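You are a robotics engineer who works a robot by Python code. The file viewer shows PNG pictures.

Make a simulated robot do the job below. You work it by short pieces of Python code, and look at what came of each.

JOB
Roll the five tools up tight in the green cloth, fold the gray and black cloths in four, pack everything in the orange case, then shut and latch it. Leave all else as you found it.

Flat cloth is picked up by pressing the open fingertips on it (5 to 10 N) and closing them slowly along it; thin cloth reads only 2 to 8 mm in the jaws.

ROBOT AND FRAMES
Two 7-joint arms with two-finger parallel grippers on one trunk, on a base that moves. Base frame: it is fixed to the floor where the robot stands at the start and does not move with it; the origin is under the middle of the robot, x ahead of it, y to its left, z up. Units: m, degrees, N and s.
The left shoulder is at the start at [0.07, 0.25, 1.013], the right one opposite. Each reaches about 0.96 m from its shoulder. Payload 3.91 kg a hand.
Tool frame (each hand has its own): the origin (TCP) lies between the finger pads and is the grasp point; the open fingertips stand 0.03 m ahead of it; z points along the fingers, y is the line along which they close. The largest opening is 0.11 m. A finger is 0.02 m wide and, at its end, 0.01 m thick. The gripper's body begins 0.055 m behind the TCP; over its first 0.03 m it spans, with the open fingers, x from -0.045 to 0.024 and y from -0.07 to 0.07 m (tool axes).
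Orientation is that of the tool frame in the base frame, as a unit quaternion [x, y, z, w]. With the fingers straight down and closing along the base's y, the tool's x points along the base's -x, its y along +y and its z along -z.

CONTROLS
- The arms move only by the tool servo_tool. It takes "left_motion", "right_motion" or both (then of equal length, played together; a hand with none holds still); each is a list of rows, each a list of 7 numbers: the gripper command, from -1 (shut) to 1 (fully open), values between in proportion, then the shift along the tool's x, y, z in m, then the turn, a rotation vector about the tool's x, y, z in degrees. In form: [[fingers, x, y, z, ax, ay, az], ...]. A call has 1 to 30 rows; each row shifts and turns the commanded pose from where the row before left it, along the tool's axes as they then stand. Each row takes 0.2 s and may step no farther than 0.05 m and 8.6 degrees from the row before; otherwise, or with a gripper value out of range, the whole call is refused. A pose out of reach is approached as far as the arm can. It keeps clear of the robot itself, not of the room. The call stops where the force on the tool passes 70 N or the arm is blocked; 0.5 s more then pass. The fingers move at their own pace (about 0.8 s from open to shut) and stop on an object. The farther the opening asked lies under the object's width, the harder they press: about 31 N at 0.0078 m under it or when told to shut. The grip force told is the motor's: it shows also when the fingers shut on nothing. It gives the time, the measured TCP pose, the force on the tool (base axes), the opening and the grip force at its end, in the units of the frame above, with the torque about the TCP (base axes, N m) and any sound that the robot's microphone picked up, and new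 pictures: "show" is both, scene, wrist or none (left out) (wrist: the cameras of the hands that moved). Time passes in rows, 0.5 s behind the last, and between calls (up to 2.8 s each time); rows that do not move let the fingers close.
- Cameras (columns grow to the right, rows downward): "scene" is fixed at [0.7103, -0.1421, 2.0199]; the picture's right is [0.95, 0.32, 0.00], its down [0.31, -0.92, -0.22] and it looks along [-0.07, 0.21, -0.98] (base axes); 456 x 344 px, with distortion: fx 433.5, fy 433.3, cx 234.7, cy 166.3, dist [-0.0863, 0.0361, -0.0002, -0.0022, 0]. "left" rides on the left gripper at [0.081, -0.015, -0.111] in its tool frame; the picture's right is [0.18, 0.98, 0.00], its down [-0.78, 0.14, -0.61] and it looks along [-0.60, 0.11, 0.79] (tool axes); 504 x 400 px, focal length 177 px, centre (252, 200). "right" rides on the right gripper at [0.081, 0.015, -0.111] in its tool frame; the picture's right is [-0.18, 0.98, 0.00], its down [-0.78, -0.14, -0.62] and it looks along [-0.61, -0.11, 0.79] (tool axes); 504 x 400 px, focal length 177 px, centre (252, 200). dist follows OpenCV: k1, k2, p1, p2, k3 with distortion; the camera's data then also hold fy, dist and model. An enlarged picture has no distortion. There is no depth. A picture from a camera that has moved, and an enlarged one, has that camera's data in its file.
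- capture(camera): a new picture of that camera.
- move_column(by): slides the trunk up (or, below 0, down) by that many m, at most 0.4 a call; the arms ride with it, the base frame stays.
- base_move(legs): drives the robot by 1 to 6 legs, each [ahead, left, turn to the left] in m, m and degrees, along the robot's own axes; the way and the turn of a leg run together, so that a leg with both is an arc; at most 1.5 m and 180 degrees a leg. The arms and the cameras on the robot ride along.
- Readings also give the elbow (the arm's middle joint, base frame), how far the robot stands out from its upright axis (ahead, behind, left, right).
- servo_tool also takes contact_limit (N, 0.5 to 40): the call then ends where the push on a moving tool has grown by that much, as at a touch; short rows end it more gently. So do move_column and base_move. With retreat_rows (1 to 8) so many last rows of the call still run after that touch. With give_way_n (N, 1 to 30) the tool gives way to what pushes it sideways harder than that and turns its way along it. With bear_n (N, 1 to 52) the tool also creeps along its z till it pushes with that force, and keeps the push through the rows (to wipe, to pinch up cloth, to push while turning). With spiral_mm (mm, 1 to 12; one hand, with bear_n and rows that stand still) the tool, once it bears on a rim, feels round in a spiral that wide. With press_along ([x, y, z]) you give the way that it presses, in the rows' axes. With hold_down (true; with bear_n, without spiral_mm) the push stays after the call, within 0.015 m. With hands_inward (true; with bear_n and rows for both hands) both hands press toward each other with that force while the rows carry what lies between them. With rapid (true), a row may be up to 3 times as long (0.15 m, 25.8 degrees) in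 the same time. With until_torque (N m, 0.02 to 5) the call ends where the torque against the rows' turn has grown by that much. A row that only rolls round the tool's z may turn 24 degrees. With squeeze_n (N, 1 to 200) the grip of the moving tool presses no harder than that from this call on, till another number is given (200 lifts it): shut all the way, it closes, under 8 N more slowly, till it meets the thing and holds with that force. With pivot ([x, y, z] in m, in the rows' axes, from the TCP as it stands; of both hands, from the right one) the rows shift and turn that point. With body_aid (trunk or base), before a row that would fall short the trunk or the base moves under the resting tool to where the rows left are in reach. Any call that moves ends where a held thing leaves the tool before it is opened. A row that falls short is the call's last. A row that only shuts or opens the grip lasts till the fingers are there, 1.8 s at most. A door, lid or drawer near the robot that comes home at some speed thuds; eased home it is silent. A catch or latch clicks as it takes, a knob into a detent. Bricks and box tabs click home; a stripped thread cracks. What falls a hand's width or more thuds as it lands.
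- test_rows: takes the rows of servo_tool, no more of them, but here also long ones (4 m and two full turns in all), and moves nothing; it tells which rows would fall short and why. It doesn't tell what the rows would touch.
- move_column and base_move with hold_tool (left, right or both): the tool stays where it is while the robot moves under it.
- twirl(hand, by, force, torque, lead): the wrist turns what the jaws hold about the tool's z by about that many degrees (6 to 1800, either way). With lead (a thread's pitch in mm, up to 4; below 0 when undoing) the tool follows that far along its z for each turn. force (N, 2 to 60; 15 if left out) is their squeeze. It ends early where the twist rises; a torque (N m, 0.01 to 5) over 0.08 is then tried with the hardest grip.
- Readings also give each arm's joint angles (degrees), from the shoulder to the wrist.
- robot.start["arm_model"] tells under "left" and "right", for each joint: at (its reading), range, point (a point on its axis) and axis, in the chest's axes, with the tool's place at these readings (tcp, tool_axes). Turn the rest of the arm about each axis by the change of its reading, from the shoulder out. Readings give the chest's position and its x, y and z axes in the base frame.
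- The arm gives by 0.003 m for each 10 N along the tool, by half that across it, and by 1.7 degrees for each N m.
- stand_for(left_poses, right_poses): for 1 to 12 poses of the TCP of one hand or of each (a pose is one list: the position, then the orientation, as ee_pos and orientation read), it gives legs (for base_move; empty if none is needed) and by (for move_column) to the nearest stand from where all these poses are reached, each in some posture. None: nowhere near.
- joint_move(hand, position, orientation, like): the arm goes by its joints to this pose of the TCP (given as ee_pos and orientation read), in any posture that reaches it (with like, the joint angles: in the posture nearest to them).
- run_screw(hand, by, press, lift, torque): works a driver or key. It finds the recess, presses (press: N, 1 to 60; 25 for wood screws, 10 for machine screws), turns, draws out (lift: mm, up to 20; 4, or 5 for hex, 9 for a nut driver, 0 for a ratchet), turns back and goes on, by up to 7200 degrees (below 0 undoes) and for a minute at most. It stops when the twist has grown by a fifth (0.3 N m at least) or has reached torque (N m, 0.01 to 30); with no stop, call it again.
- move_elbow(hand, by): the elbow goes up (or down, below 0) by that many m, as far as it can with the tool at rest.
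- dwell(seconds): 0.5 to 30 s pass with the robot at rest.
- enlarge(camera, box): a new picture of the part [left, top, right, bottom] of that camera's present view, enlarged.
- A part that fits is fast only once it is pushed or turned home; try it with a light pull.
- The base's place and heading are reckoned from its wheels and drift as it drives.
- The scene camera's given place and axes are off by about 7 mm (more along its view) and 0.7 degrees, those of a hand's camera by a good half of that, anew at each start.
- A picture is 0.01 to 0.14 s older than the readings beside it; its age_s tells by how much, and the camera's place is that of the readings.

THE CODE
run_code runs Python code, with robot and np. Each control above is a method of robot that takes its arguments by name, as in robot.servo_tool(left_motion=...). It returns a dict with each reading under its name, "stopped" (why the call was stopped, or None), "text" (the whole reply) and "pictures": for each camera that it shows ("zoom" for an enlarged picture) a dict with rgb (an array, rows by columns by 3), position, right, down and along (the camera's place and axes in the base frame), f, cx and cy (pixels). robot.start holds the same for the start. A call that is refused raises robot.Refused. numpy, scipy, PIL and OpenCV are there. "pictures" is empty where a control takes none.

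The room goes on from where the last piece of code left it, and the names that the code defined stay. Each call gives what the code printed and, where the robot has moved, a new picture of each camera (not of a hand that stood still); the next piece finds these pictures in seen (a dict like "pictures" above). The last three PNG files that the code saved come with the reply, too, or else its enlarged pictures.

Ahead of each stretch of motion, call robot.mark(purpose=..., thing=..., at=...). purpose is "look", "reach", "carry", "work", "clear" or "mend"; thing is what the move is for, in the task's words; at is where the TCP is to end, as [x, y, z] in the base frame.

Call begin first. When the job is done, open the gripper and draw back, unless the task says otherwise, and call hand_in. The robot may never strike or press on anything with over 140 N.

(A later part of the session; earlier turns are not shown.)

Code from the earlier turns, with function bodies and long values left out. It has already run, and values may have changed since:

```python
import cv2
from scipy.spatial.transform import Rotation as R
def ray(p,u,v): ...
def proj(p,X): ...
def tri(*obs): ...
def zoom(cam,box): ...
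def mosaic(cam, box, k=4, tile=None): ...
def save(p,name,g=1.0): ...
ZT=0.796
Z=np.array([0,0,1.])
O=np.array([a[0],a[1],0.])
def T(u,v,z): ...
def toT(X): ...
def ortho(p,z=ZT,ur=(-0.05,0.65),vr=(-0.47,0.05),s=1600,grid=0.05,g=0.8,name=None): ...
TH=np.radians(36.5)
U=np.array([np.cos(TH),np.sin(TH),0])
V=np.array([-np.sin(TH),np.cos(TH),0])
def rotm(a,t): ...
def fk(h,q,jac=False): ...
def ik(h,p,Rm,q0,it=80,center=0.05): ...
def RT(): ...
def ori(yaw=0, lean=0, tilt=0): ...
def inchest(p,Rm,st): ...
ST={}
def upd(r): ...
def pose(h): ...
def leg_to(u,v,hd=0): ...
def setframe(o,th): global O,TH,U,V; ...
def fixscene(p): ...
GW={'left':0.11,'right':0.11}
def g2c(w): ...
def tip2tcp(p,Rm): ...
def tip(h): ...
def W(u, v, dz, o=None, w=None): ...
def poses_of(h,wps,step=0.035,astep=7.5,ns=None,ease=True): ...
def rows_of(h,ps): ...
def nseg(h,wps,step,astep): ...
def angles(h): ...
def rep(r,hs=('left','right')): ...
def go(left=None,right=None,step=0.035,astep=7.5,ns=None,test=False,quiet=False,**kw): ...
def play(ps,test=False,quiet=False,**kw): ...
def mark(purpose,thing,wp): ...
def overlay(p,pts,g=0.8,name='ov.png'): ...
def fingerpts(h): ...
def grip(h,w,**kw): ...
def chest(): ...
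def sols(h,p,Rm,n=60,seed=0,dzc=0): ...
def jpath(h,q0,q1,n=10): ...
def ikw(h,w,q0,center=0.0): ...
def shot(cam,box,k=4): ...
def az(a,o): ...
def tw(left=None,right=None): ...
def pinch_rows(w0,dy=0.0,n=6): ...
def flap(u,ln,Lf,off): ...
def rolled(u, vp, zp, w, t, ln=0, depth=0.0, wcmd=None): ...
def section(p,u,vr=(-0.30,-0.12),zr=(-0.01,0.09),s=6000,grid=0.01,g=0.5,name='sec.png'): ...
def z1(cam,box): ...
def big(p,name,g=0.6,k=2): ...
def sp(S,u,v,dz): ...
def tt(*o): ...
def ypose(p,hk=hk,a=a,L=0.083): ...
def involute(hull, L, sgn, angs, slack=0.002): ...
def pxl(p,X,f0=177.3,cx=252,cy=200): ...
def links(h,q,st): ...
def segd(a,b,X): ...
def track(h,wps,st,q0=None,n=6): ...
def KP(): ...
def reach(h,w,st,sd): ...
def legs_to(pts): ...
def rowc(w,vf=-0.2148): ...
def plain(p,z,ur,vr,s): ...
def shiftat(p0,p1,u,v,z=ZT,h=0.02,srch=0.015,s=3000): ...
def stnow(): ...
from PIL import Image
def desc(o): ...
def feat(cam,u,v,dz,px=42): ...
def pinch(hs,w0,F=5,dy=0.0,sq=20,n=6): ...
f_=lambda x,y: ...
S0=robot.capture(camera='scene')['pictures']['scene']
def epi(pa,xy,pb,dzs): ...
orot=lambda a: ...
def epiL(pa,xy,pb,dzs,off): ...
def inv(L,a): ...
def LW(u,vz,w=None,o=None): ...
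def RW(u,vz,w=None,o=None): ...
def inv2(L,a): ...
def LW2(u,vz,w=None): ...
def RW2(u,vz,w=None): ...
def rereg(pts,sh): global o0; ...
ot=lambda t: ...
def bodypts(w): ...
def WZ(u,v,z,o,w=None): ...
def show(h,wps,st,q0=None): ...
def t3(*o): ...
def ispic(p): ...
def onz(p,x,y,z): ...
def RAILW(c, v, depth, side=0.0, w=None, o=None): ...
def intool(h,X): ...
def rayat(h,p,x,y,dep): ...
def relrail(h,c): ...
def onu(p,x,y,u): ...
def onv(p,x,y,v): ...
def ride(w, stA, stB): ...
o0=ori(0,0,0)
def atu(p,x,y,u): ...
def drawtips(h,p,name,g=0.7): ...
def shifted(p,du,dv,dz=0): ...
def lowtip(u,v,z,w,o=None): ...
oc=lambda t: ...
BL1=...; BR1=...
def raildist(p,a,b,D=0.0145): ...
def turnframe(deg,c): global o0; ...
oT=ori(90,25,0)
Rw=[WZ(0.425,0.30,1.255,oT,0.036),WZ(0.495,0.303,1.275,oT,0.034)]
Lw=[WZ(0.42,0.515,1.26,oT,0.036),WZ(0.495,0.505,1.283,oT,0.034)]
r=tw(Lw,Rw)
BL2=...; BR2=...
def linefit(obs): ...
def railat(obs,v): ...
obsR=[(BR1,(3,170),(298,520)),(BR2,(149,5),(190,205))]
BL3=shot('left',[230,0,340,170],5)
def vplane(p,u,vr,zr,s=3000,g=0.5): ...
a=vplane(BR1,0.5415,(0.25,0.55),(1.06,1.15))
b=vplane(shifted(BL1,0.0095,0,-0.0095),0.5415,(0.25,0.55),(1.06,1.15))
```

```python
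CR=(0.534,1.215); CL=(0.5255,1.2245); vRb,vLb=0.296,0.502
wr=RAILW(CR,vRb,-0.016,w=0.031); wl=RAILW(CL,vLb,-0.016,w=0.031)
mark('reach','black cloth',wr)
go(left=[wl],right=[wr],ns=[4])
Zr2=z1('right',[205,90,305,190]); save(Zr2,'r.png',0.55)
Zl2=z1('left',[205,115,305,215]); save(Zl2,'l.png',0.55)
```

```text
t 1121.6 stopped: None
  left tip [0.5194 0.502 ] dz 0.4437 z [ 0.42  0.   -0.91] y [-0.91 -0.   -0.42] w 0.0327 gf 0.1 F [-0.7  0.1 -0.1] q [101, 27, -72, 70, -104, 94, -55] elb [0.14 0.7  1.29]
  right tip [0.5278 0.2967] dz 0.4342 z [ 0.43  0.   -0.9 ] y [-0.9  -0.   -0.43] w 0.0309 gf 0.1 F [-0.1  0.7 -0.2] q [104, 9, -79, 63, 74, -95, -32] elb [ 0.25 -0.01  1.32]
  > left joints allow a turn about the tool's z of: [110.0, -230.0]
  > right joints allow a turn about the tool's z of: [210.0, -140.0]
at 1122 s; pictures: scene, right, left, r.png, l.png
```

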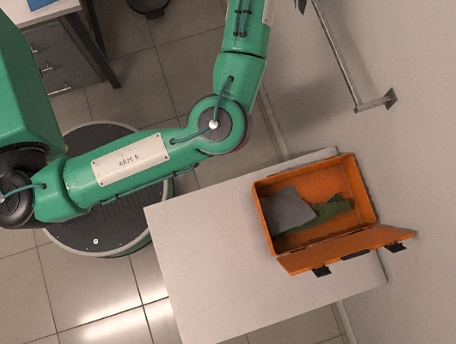

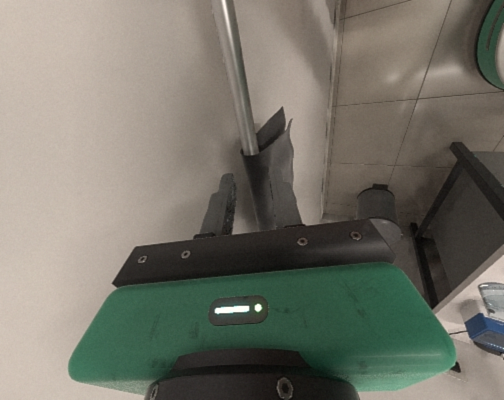

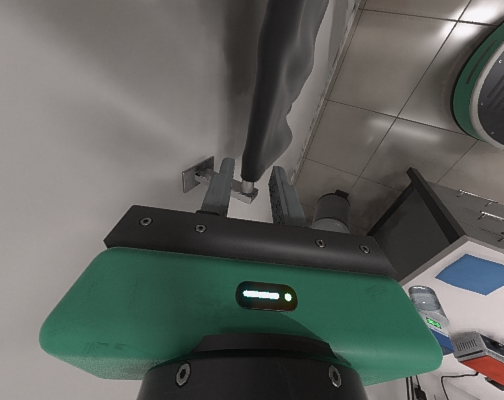

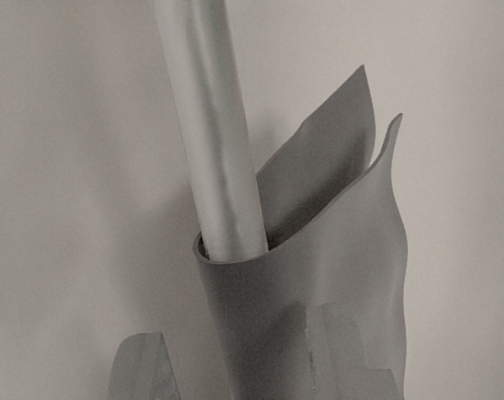

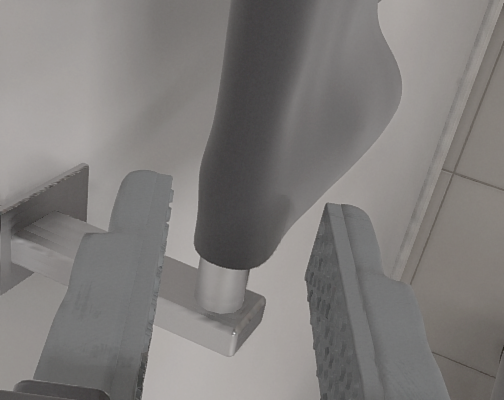

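```python
for dep in (0.012,0.016,0.02):
    print(dep,'R rail',rayat('right',Zr2,199,225,dep),rayat('right',Zr2,263,222,dep),'edge',rayat('right',Zr2,235,262,dep-0.008),'| L rail',rayat('left',Zl2,199,280,dep),rayat('left',Zl2,248,282,dep),'edge',rayat('left',Zl2,228,268,dep-0.008))
print('R edge top',t3((BR2,190,214),(Zr2,235,262)),'L edge top',t3((BL2,190,341),(Zl2,228,268)),'L bracket',t3((BL2,216,370),(Zl2,265,299)))
print(relrail('left',CL),relrail('right',CR))
```

```text
0.012 R rail [ 0.0258 -0.0053  0.012 ] [0.024  0.0086 0.012 ] edge [0.0194 0.0016 0.004 ] | L rail [-0.0262 -0.0061  0.012 ] [-0.0246  0.0066  0.012 ] edge [-0.0157 -0.0001  0.004 ]
0.016 R rail [ 0.0244 -0.0058  0.016 ] [0.0225 0.0084 0.016 ] edge [0.0177 0.0012 0.008 ] | L rail [-0.0291 -0.0059  0.016 ] [-0.0274  0.0072  0.016 ] edge [-0.0184  0.0003  0.008 ]
0.02 R rail [ 0.0229 -0.0063  0.02  ] [0.021  0.0083 0.02  ] edge [0.016  0.0009 0.012 ] | L rail [-0.0319 -0.0057  0.02  ] [-0.0302  0.0077  0.02  ] edge [-0.0211  0.0007  0.012 ]
R edge top (array([0.5284, 0.2778, 1.225 ]), array([0.0001, 0.0001])) L edge top (array([0.5249, 0.526 , 1.2242]), array([0.0005, 0.0005])) L bracket (array([0.5165, 0.5396, 1.2126]), array([0., 0.]))
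[-0.      0.001   0.0164] [0.0001 0.0008 0.0164]
at 1122 s; pictures: none, as the robot has not moved
```

```python
CR=(0.5333,1.2155); CL=(0.5273,1.2212); vLb=0.504
g=g2c(0.031)
mark('work','black cloth',RAILW(CR,vRb,0.018,-0.007))
go(left=[RAILW(CL,vLb,0.0,-0.004,0.031),RAILW(CL,vLb,0.006,-0.0068,0.031)],right=[RAILW(CR,vRb,0.0,-0.0035,0.031),RAILW(CR,vRb,0.0055,-0.0056,0.031)],ns=[2,2],quiet=True)
F0l=pose('left')[1].T@np.array(ST['left_force']); F0r=pose('right')[1].T@np.array(ST['right_force']); print(F0l,F0r)
r=upd(robot.servo_tool(left_motion=[[g,0,0,0,0,0,0]]*5,right_motion=[[g,0,0,0,0,0,0]]*5,bear_n=3.5,press_along=[0,-1,0])); rep(r)
Fl=pose('left')[1].T@np.array(ST['left_force']); Fr=pose('right')[1].T@np.array(ST['right_force']); print(Fl,Fr,relrail('left',CL),relrail('right',CR))
save(z1('right',[205,90,305,190]),'r.png',0.55); save(z1('left',[205,135,305,235]),'l.png',0.55)
```

```text
[ 0.08438401  0.95862579 -0.11796583] [-1.09166964  0.29787586 -0.13974035]
t 1124.6 stopped: None
  left tip [0.5378 0.5041] dz 0.4227 z [ 0.42  0.   -0.91] y [-0.91 -0.   -0.42] w 0.0327 gf 0.1 F [-1.   0.1 -0.2] q [99, 26, -73, 67, -105, 92, -57] elb [0.15 0.69 1.28]
  right tip [0.5404 0.2961] dz 0.4178 z [ 0.42 -0.   -0.91] y [-0.91 -0.   -0.42] w 0.0315 gf 1.7 F [-3.   0.4 -1.2] q [103, 9, -79, 61, 74, -94, -34] elb [ 0.25 -0.    1.31]
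  > left joints allow a turn about the tool's z of: [110.0, -250.0]
  > right joints allow a turn about the tool's z of: [210.0, -130.0]
[-0.11282939  1.01149131 -0.25328808] [-0.41469109  3.23829199 -0.17747196] [-0.      0.0085 -0.0067] [-0.      0.0057 -0.0045]
at 1125 s; pictures: scene, right, left, r.png, l.png
```

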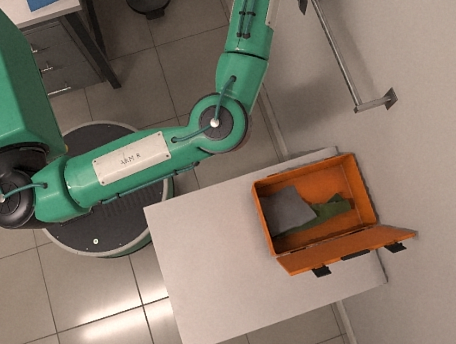

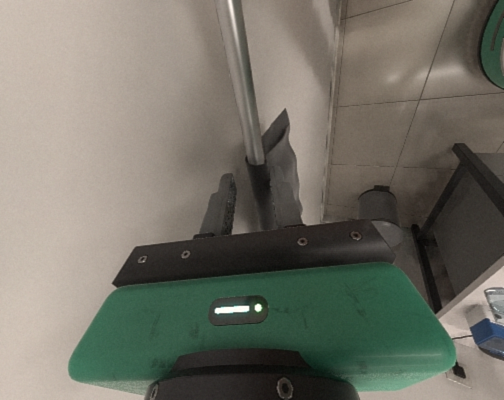

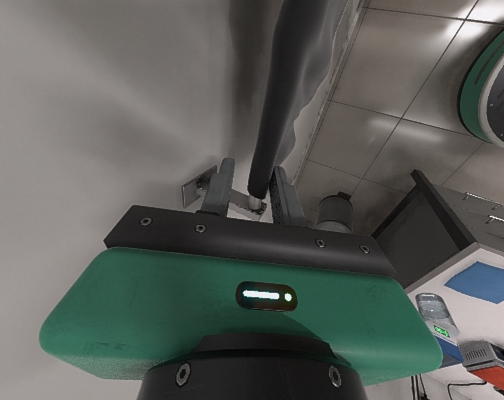

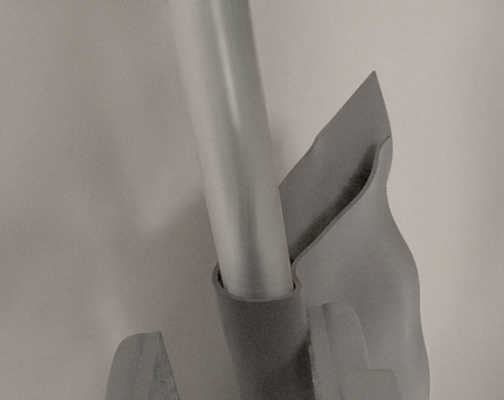

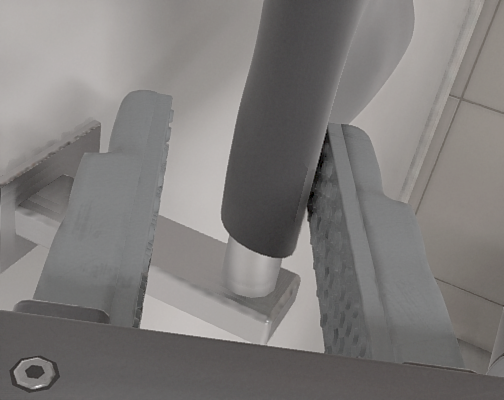

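```python
for k in range(2):
    r=upd(robot.servo_tool(left_motion=[[g,0,-0.0006,0,0,0,0]]+[[g,0,0,0,0,0,0]]*3,bear_n=3.5,press_along=[0,-1,0]))
    Fl=pose('left')[1].T@np.array(ST['left_force']); print(Fl,relrail('left',CL))
    if Fl[1]>2.3: break
if Fl[1]>2.3:
    r=upd(robot.servo_tool(left_motion=[[g,0,0,0.0035,0,0,0]]*4,right_motion=[[g,0,0,0.0029,0,0,0]]*4,bear_n=3.5,press_along=[0,-1,0])); rep(r)
    print(relrail('left',CL),relrail('right',CR))
    # close with the front pad staying put
    rows=[[g2c(0.026),0,0.0028,0,0,0,0],[g2c(0.021),0,0.0025,0,0,0,0],[-1,0,0.0017,0,0,0,0],[-1,0,0,0,0,0,0],[-1,0,0,0,0,0,0]]
    r=upd(robot.servo_tool(left_motion=rows,right_motion=rows,squeeze_n=10)); GW['left']=GW['right']=0.0; rep(r)
    print(relrail('left',CL),relrail('right',CR))
save(z1('right',[205,90,305,190]),'r.png',0.55); save(z1('left',[205,135,305,235]),'l.png',0.55)
```

```text
[0.07847752 5.37444774 0.386203  ] [-0.0001  0.008  -0.0061]
t 1127.5 stopped: None
  left tip [0.5429 0.5044] dz 0.4107 z [ 0.42 -0.   -0.91] y [-0.91 -0.   -0.42] w 0.0303 gf 1.9 F [-3.7  0.  -1. ] q [98, 26, -73, 67, -105, 91, -57] elb [0.15 0.69 1.27]
  right tip [0.5452 0.2963] dz 0.4076 z [ 0.42  0.   -0.91] y [-0.91  0.   -0.42] w 0.0312 gf 1.2 F [-1.7  1.4 -0.9] q [102, 9, -80, 61, 73, -93, -34] elb [ 0.25 -0.    1.3 ]
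  > left joints allow a turn about the tool's z of: [110.0, -250.0]
  > right joints allow a turn about the tool's z of: [210.0, -130.0]
[-0.0001  0.008  -0.0197] [-0.      0.0058 -0.0158]
t 1129.5 stopped: None
  left tip [0.537  0.5044] dz 0.4080 z [ 0.43  0.   -0.91] y [-0.91 -0.   -0.43] w 0.0168 gf 8.4 F [-0.1 -0.1  0.6] q [98, 27, -74, 69, -106, 91, -56] elb [0.15 0.69 1.27]
  right tip [0.5386 0.2962] dz 0.4039 z [ 0.42  0.   -0.91] y [-0.91  0.   -0.42] w 0.0162 gf 8.9 F [-4.   0.9 -0.4] q [102, 9, -79, 63, 73, -93, -33] elb [ 0.25 -0.01  1.3 ]
  > left joints allow a turn about the tool's z of: [110.0, -250.0]
  > right joints allow a turn about the tool's z of: [210.0, -140.0]
[ 0.      0.0015 -0.0196] [-0.     -0.0017 -0.0164]
at 1130 s; pictures: scene, right, left, r.png, l.png
```

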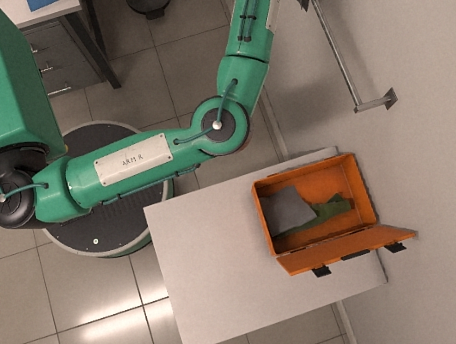

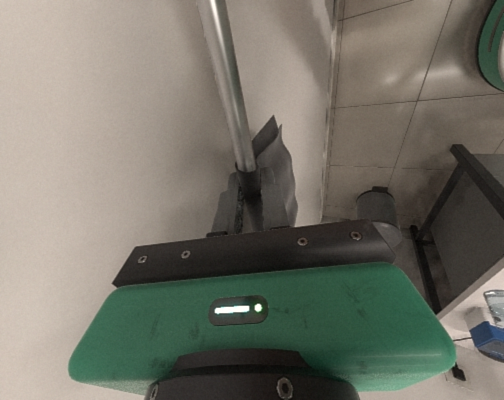

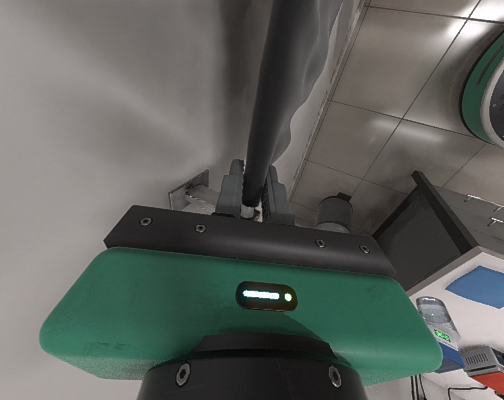

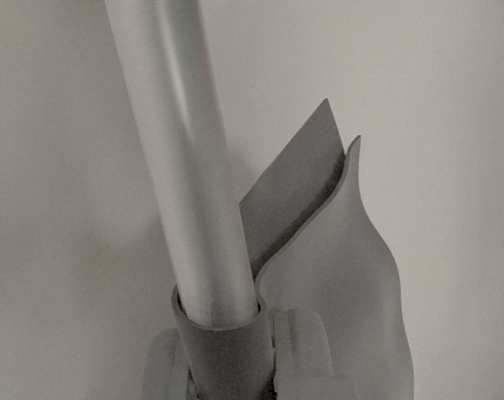

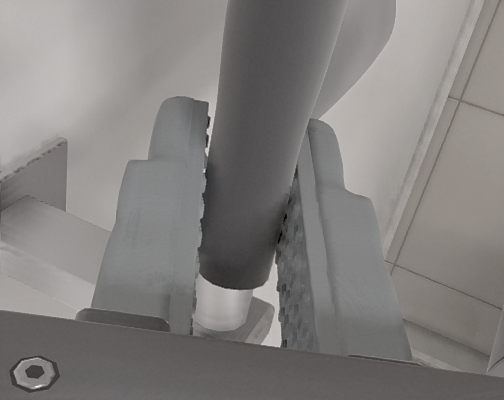

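```python
mark('carry','black cloth',WZ(0.235,-0.21,1.08,oT))
rows=[[-1,0,0,-0.0036,0,0,0]]*9+[[-1,0,0,-0.007,0,0,0]]*2
r=upd(robot.servo_tool(left_motion=rows,right_motion=rows)); rep(r)
save(z1('right',[205,80,315,190]),'r0.png',0.55)
if 0.001<ST['left_gripper_width']<0.013 and 0.001<ST['right_gripper_width']<0.013:
    stA=stnow(); stB=(stA[0],stA[1],-40.2,stA[3]); sp_=tip('left')[1]-tip('right')[1]
    oD=ori(90,15,0)
    gR=WZ(0.235,-0.002-sp_,1.08,oD); gL=WZ(0.235,-0.002,1.088,oD)
    cR=ride(gR,stA,stB); cL=ride(gL,stA,stB); print(sp_,toT(cR[0]),toT(cL[0]))
    def pair(u,v,z,yaw,lean):
        o=ori(90+yaw,lean,0); a=np.radians(yaw)
        return WZ(u-sp_*np.sin(a),v+sp_*np.cos(a),z+0.008,o),WZ(u,v,z,o)
    P=[pair(0.505,0.296,1.285,0,22),pair(0.46,0.295,1.305,3,20),pair(0.42,0.28,1.25,18,17),pair(0.415,0.268,1.16,33,15)]
    Lw=[p[0] for p in P]+[cL]; Rw=[p[1] for p in P]+[cR]
    r=tw(Lw,Rw)
    if 'every row' in r['text']:
        r=go(left=Lw,right=Rw,ns=[2,2,3,3,3])
        if not r['stopped'] and min(ST['left_gripper_width'],ST['right_gripper_width'])>0.001:
            h0=stnow()[2]
            r=upd(robot.base_move(legs=[[0,0,float(stB[2]-stA[2])]])); rep(r); print(stnow())
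            turnframe(stnow()[2]-stB[2],stnow()[:2]); print(stnow())
            ZR=shot('right',[60,0,440,240],2); save(ZR,'r.png',0.7)
            ZL=shot('left',[60,0,440,240],2); save(ZL,'l.png',0.7)
```

```text
t 1132.5 stopped: None
  left tip [0.5176 0.504 ] dz 0.4499 z [ 0.42  0.   -0.91] y [-0.91 -0.   -0.42] w 0.0027 gf 13.0 F [-0.9  0.1 -0.3] q [101, 27, -72, 70, -104, 95, -55] elb [0.14 0.7  1.29]
  right tip [0.5203 0.2959] dz 0.4468 z [ 0.42 -0.   -0.91] y [-0.91  0.   -0.42] w 0.0084 gf 10.1 F [-0.1  0.7 -0.6] q [105, 9, -77, 64, 74, -97, -32] elb [ 0.25 -0.01  1.32]
  > left joints allow a turn about the tool's z of: [110.0, -240.0]
  > right joints allow a turn about the tool's z of: [210.0, -140.0]
0.2081 [0.4116 0.2549 1.109 ] [0.2623 0.3998 1.117 ]
every row is in reach
t 1137.2 stopped: None
  left tip [0.2677 0.4052] dz 0.2923 z [ 0.18  0.18 -0.97] y [-0.67 -0.69 -0.26] w 0.0027 gf 13.1 F [-0.7 -0.1 -0.3] q [103, 32, -90, 116, -90, 99, 33] elb [0.13 0.72 1.29]
  right tip [0.4174 0.2594] dz 0.2835 z [ 0.18  0.19 -0.97] y [-0.67 -0.7  -0.26] w 0.0081 gf 9.7 F [ 0.1  0.9 -0.5] q [93, 26, -82, 92, 86, -85, -64] elb [ 0.24 -0.12  1.24]
  > left joints allow a turn about the tool's z of: [200.0, -140.0]
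  > right joints allow a turn about the tool's z of: [240.0, -100.0]
t 1140.3 stopped: None
  left tip [0.2419 0.0081] dz 0.2922 z [ 0.26  0.01 -0.97] y [-0.97 -0.03 -0.26] w 0.0027 gf 13.6 F [-0.3  0.3 -0.2] q [103, 32, -90, 116, -90, 99, 33] elb [0.36 0.33 1.29]
  right tip [ 0.2478 -0.2012] dz 0.2835 z [ 0.26  0.   -0.97] y [-0.97 -0.03 -0.26] w 0.0084 gf 10.0 F [ 0.2  1.  -0.2] q [93, 26, -82, 92, 86, -85, -64] elb [-0.15 -0.35  1.24]
(np.float64(-0.2309), np.float64(0.2361), np.float64(-37.93442922033937), np.float64(1.214))
(np.float64(-0.2309), np.float64(0.2361), np.float64(-40.2), np.float64(1.214))
at 1141 s; pictures: scene, right, left, r0.png, r.png, l.png
```

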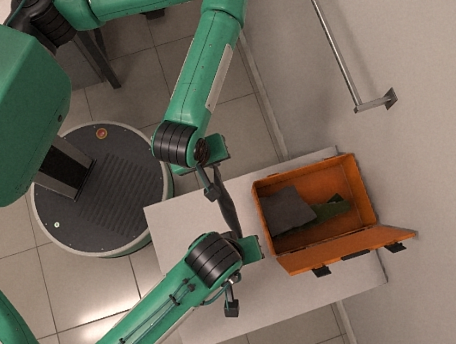

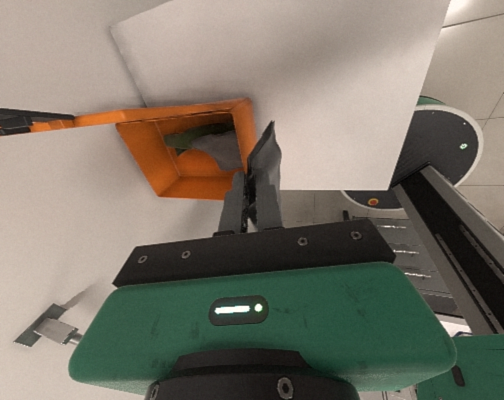

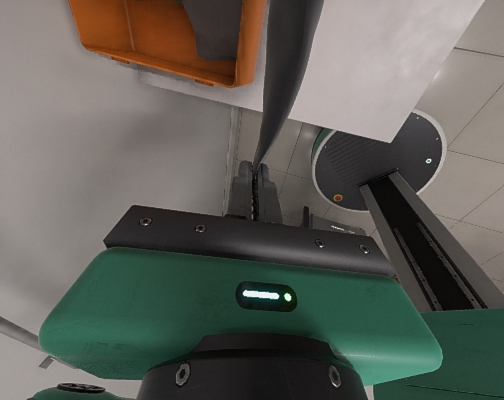

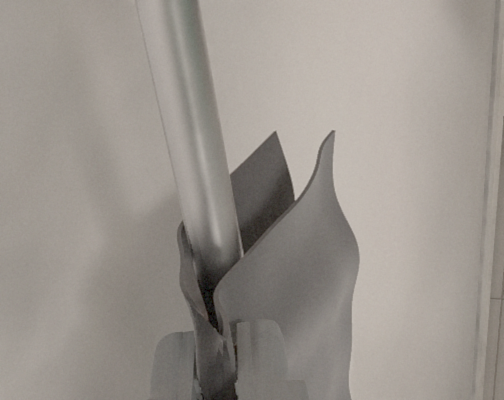

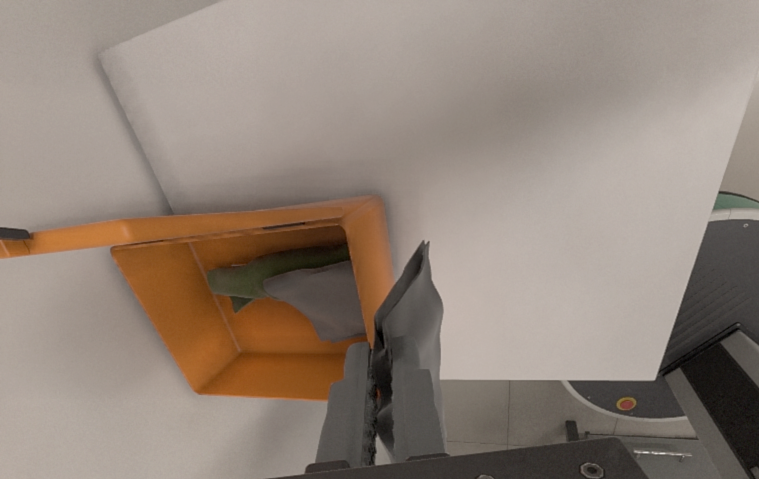

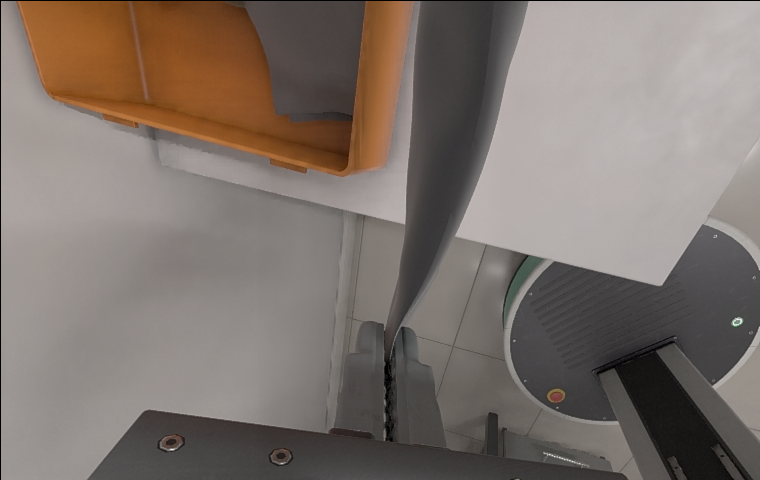

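```python
obs=[onz(ZR,655,380,ZT),onz(ZR,100,53,ZT),onz(ZL,661,286,ZT+0.008),onz(ZL,161,164,ZT+0.008)]
ref=[(0.0036,-0.0056),(0.5736,-0.4154),(0.0026,-0.0019),(0.592,-0.0002)]
sh=[(o[0]-r_[0],o[1]-r_[1]) for o,r_ in zip(obs,ref)]; print(np.round(sh,4))
rereg(ref,sh); print(stnow(),tip('left'),tip('right'))
save(z1('right',[215,95,315,195]),'r.png',0.55); save(z1('left',[215,115,315,215]),'l.png',0.55)
```

```text
[[ 0.0018  0.002 ]
 [ 0.0028  0.0028]
 [ 0.0014  0.0025]
 [-0.0003  0.0046]]
rereg [0.0011 0.0021 0.0031] res [-0.0007  0.0001 -0.0004  0.001  -0.0003 -0.0004  0.0014 -0.0007]
(np.float64(-0.2313), np.float64(0.2348), np.float64(-40.376526651599875), np.float64(1.214)) [ 0.2313 -0.0132  1.0882] [ 0.2283 -0.2225  1.0795]
at 1141 s; pictures: r.png, l.png
```

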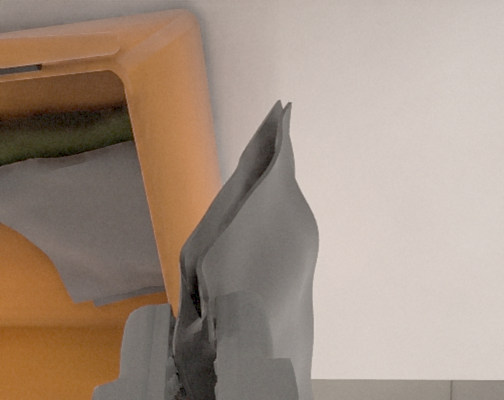

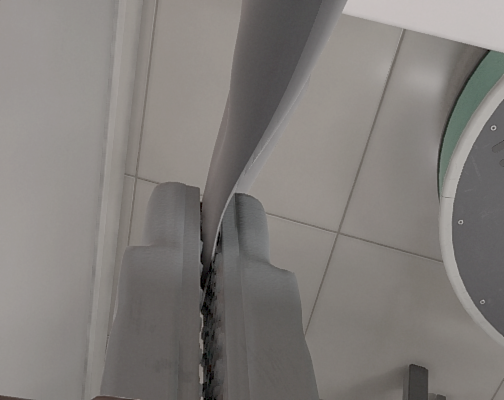

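```python
vL=0.004; vR=vL-0.209
path=[(0.243,0.15,15),(0.24,0.098,15),(0.208,0.073,20),(0.165,0.047,28),(0.13,0.027,36),(0.105,0.0145,42)]
Lw=[W(u,vL,z+0.008,ori(90,l,0)) for u,z,l in path]; Rw=[W(u,vR,z,ori(90,l,0)) for u,z,l in path]
r=tw(Lw,Rw)
if 'every row' in r['text']:
    mark('work','black cloth',Rw[-1])
    go(left=Lw,right=Rw,ns=[4,2,2,3,3,3])
    ZR=shot('right',[60,40,340,240],3); save(ZR,'r.png',0.55)
    ZL=shot('left',[60,0,340,240],3); save(ZL,'l.png',0.55)
    SS=shot('scene',[150,170,270,310],6); ortho(SS,z=ZT+0.005,ur=(-0.01,0.30),vr=(-0.28,0.05),s=2700,grid=0.02,g=0.55,name='o.png')
```

```text
every row is in reach
t 1145.7 stopped: None
  left tip [0.1055 0.004 ] dz 0.0222 z [ 0.67  0.   -0.74] y [-0.74 -0.   -0.67] w 0.0027 gf 13.0 F [-0.7  0.3 -0.3] q [83, 0, -124, 116, -124, 105, 76] elb [0.27 0.11 1.15]
  right tip [ 0.1045 -0.2052] dz 0.0144 z [ 0.67  0.   -0.74] y [-0.74 -0.   -0.67] w 0.0081 gf 9.8 F [ 0.6  0.5 -0.3] q [58, 50, -91, 118, 29, -43, -44] elb [-0.36 -0.37  1.07]
  > left joints allow a turn about the tool's z of: [220.0, -100.0]
  > right joints allow a turn about the tool's z of: [300.0, -190.0]
at 1146 s; pictures: scene, right, left, r.png, l.png, o.png
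```

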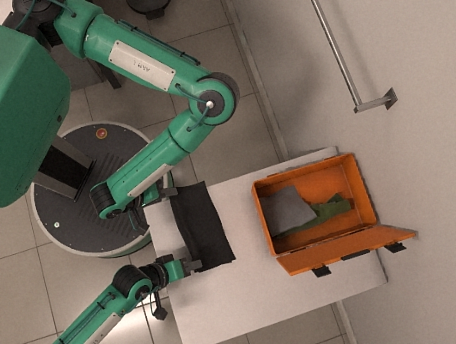

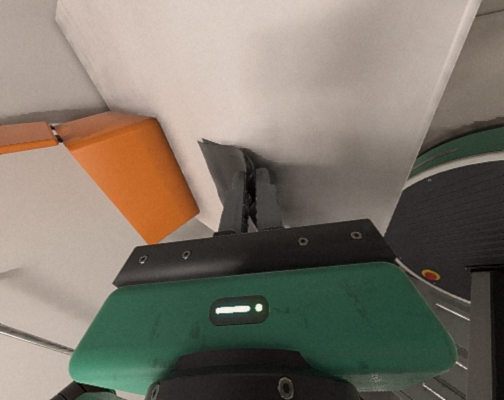

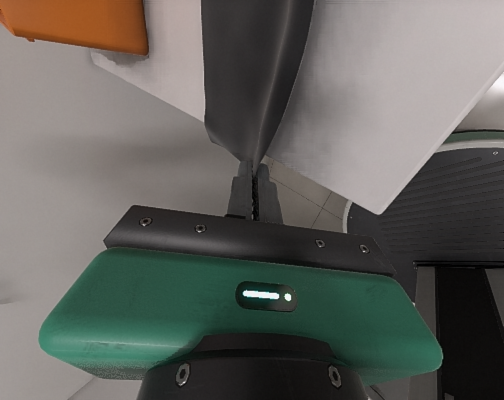

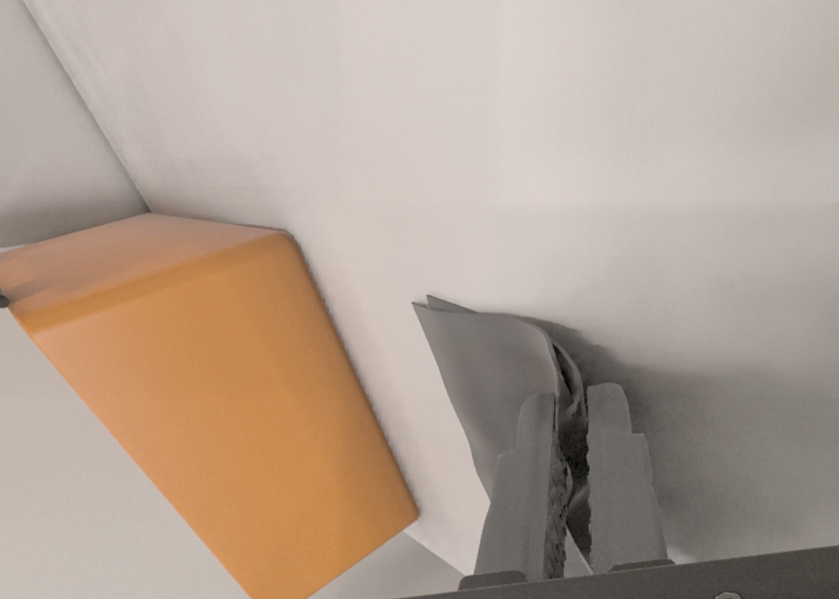

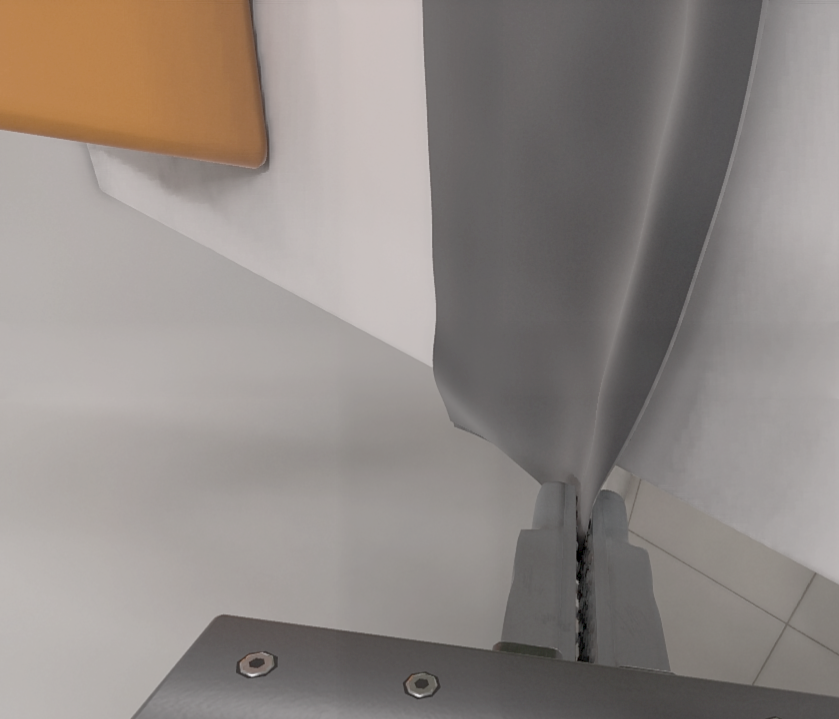

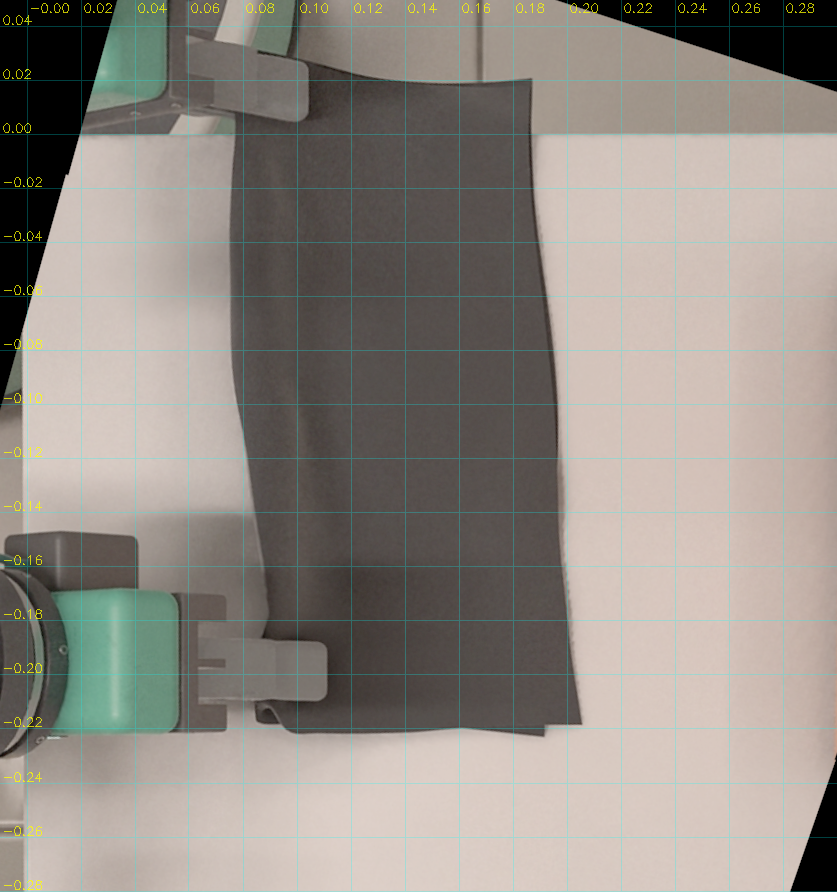

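```python
o42=ori(90,42,0); oE=ori(0,0,-70)
Lw=[W(0.1095,0.004,0.0265,o42,0.018),W(0.07,0.004,0.05,o42,0.02),W(0.085,0.015,0.085,ori(62,24,-3),0.03),W(0.125,0.04,0.08,ori(22,7,-22),0.04),W(0.14,0.055,0.045,ori(0,0,-50),0.05),W(0.143,0.035,0.012,oE,0.05)]
Rw=[W(0.108,-0.205,0.0185,o42,0.021),W(0.066,-0.205,0.04,o42,0.023),W(0.04,-0.23,0.075,ori(90,36,0),0.031),W(0.01,-0.3,0.12,ori(90,30,0),0.031),W(-0.01,-0.355,0.148,ori(90,25,0),0.031),W(-0.01,-0.36,0.15,ori(90,25,0),0.031)]
r=tw(Lw,Rw)
if 'every row' in r['text']:
    mark('reach','black cloth',Lw[-1]); go(left=Lw,right=Rw,ns=[3,3,5,6,5,4])
    Zl=z1('left',[200,70,330,225]); save(Zl,'l.png',0.5)
    x,y=proj(S0,T(0.14,0.02,ZT))[0]
    Sz=z1('scene',[x-38,y-29,x+38,y+29]); drawtips('left',Sz,'s.png',0.55)
    SS=shot('scene',[150,170,270,310],6); ortho(SS,z=ZT+0.005,ur=(-0.01,0.30),vr=(-0.28,0.05),s=2700,grid=0.02,g=0.55,name='o.png')
```

```text
every row is in reach
t 1151.9 stopped: None
  left tip [0.143  0.0361] dz 0.0123 z [-0.   -0.94 -0.34] y [-0.    0.34 -0.94] w 0.0489 gf 0.0 F [-0.3  0.9  0.3] q [-6, 48, -42, 125, -163, 15, -78] elb [0.15 0.61 0.94]
  right tip [-0.0098 -0.3603] dz 0.1495 z [ 0.42 -0.   -0.91] y [-0.91 -0.   -0.42] w 0.0297 gf 0.0 F [ 0.5  0.2 -0.5] q [81, 71, -91, 117, 80, -58, -83] elb [-0.47 -0.38  1.19]
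  > left joints allow a turn about the tool's z of: [90.0, -240.0]
  > right joints allow a turn about the tool's z of: [250.0, -90.0]
at 1152 s; pictures: scene, right, left, l.png, s.png, o.png
```

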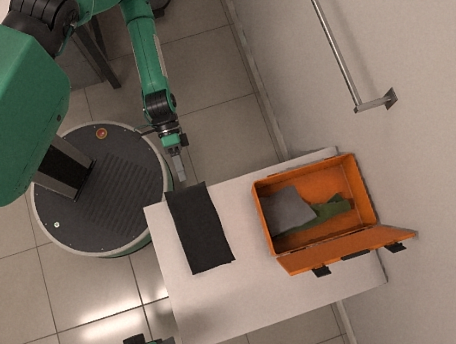

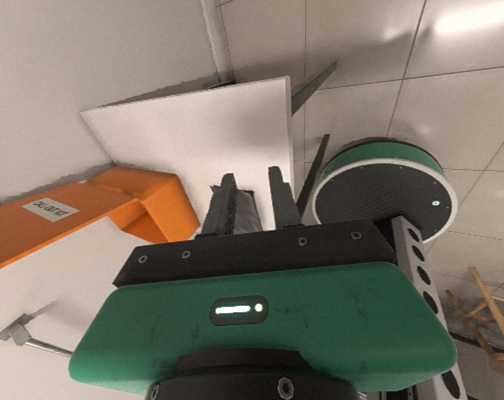

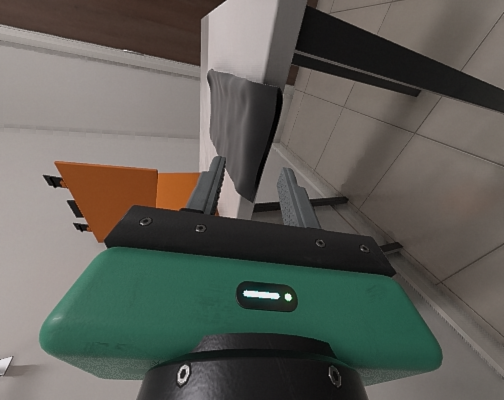

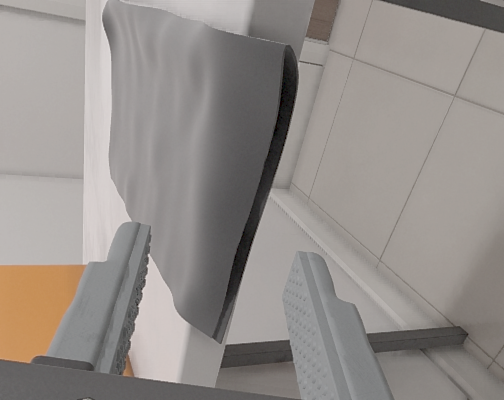

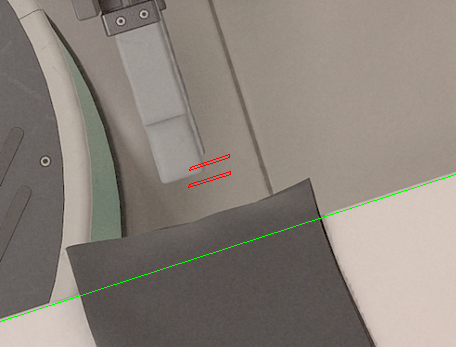

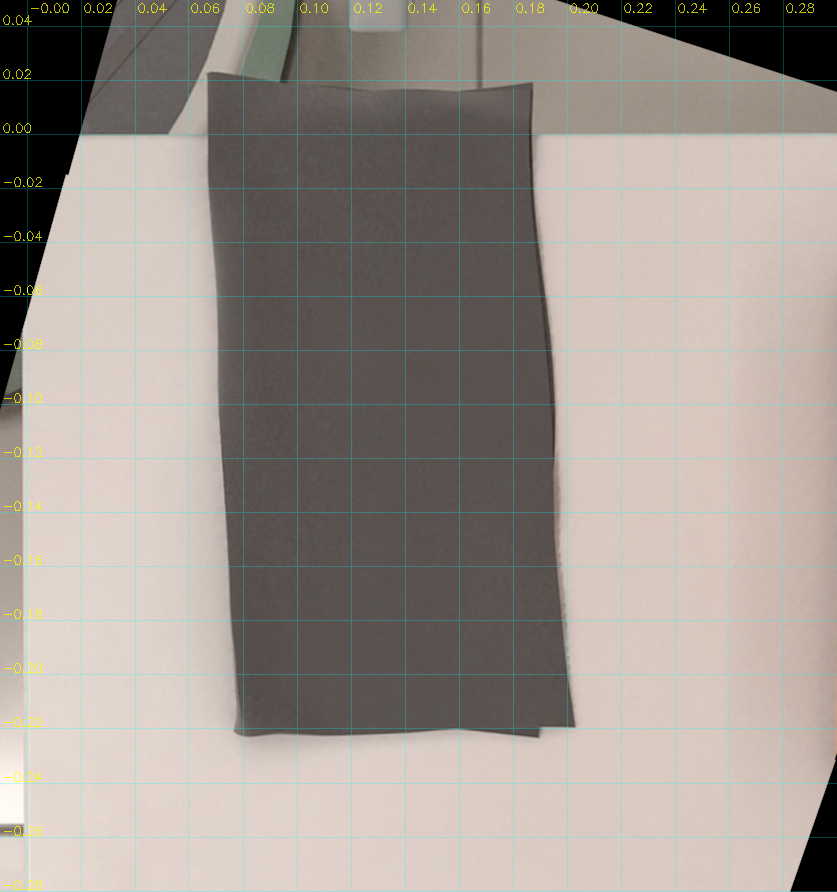

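```python
ug=0.139
Lw=[lowtip(ug,0.026,-0.026,0.052),lowtip(ug,0.003,-0.031,0.052),lowtip(ug,0.003,-0.018,0.038),lowtip(ug,0.005,-0.007,0.023),lowtip(ug,0.003,0.001,0.012),lowtip(ug,0.0,0.005,0.0)]
mark('reach','black cloth',Lw[-1])
go(left=Lw,ns=[2,3,2,2,2,2],squeeze_n=15,quiet=True)
grip('left',0.0,squeeze_n=15)
save(z1('left',[200,85,330,225]),'l0.png',0.5)
Lw=[W(ug,-0.012,0.04,ori(0,0,-58)),W(ug+0.001,-0.045,0.083,ori(0,0,-38)),W(ug+0.003,-0.097,0.104,ori(0,0,-15)),W(ug+0.005,-0.148,0.088,ori(0,0,6)),W(ug+0.006,-0.178,0.056,ori(0,0,20)),W(ug+0.006,-0.193,0.034,ori(0,0,26))]
r=tw(Lw,None)
if 'every row' in r['text'] and ST['left_gripper_width']>0.0018:
    mark('work','black cloth',Lw[-1])
    go(left=Lw,ns=[2,3,3,3,3,2])
    ZL=shot('left',[140,60,420,240],3); save(ZL,'l.png',0.5)
    ortho(ZL,z=ZT+0.013,ur=(0.04,0.26),vr=(-0.26,-0.06),s=4000,grid=0.01,g=0.55,name='o.png')
```

```text
t 1156.0 stopped: None
  left tip [ 0.1398 -0.0013] dz 0.0053 z [-0.   -0.94 -0.34] y [-0.    0.34 -0.94] w 0.0027 gf 16.4 F [-0.   1.1  0.6] q [-8, 37, -36, 121, -146, 21, -101] elb [0.11 0.58 0.89]
  > left joints allow a turn about the tool's z of: [90.0, -160.0]
every row is in reach
t 1160.2 stopped: None
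  left tip [ 0.1443 -0.1943] dz 0.0331 z [ 0.    0.44 -0.9 ] y [-0.    0.9   0.44] w 0.0027 gf 16.0 F [-0.3  0.6 -0.2] q [69, -10, -85, 51, -106, 109, -77] elb [0.2  0.08 1.08]
  > left joints allow a turn about the tool's z of: [90.0, -250.0]
at 1160 s; pictures: scene, left, l0.png, l.png, o.png
```

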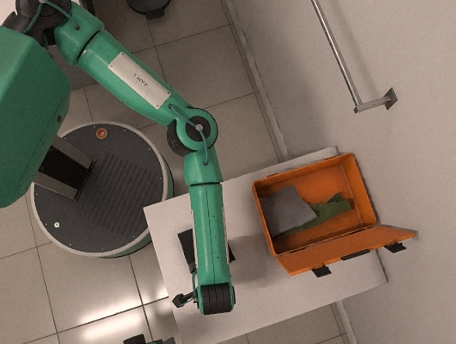

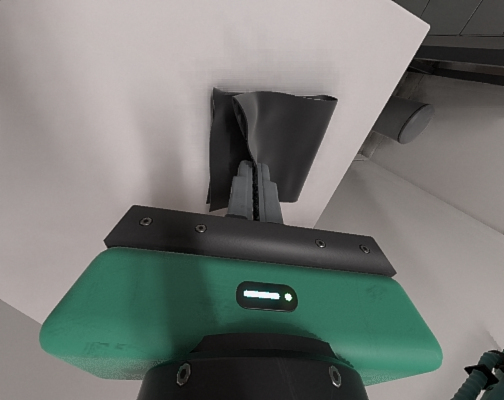

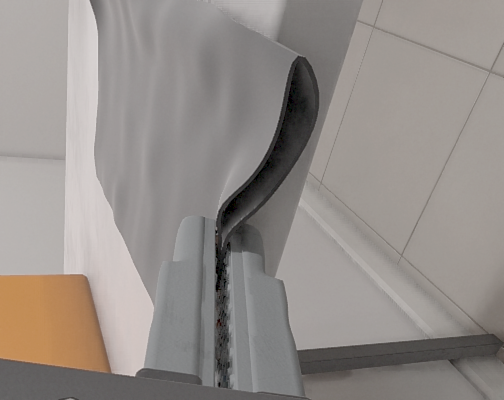

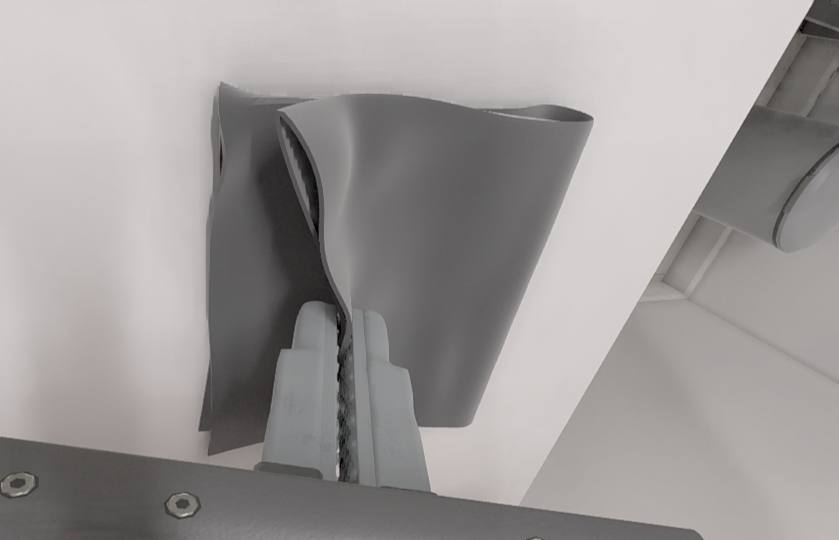

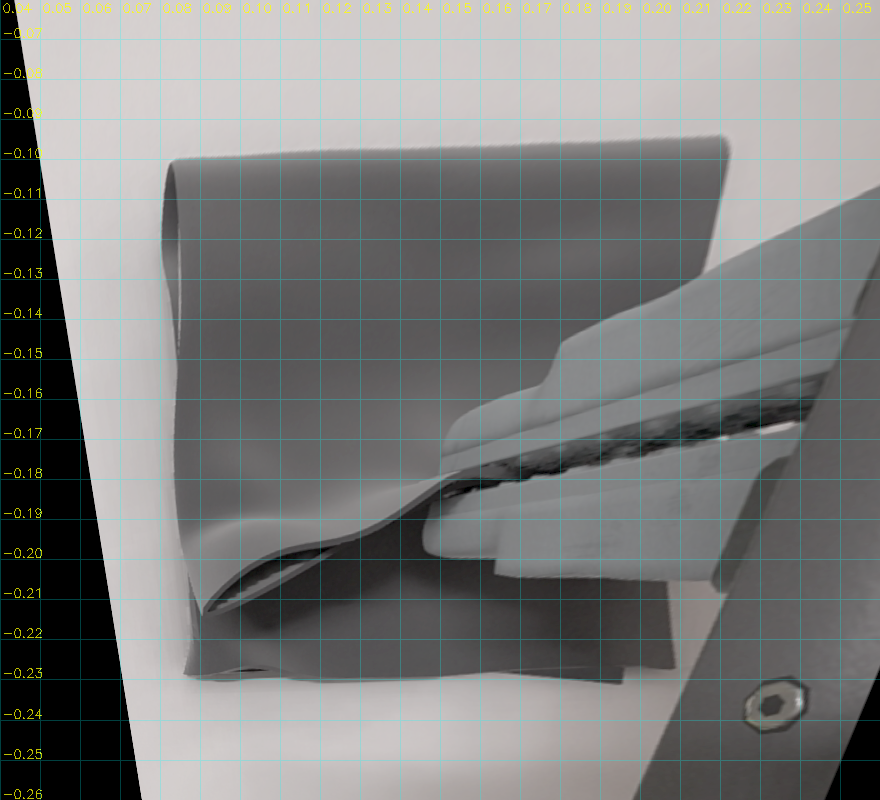

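```python
u1=0.1445
Lw=[W(u1,-0.206,0.023,ori(0,0,26))]
L2=[W(u1,-0.205,0.026,ori(0,0,23),0.015),W(u1,-0.227,0.029,ori(0,0,11),0.015),W(u1,-0.226,0.055,ori(0,0,6),0.015),W(0.143,-0.17,0.06,o0,0.0),W(0.143,-0.147,0.04,o0,0.0)]
r=tw(Lw+L2,None)
if 'every row' in r['text']:
    go(left=Lw,ns=[2],quiet=True)
    mark('reach','black cloth',L2[-1]); go(left=L2,ns=[3,3,2,2,2])
    ZL=shot('left',[120,40,400,240],3); save(ZL,'l.png',0.5)
    ortho(ZL,z=ZT+0.013,ur=(0.04,0.26),vr=(-0.26,-0.06),s=4000,grid=0.01,g=0.55,name='o.png')
```

```text
every row is in reach
t 1164.7 stopped: None
  left tip [ 0.143  -0.1467] dz 0.0405 z [-0.    0.01 -1.  ] y [0.   1.   0.01] w 0.0 gf 11.6 F [-0.1  0.8 -0.1] q [68, 12, -86, 90, -111, 90, -62] elb [0.3  0.19 1.07]
  > left joints allow a turn about the tool's z of: [110.0, -250.0]
at 1165 s; pictures: scene, left, l.png, o.png
```

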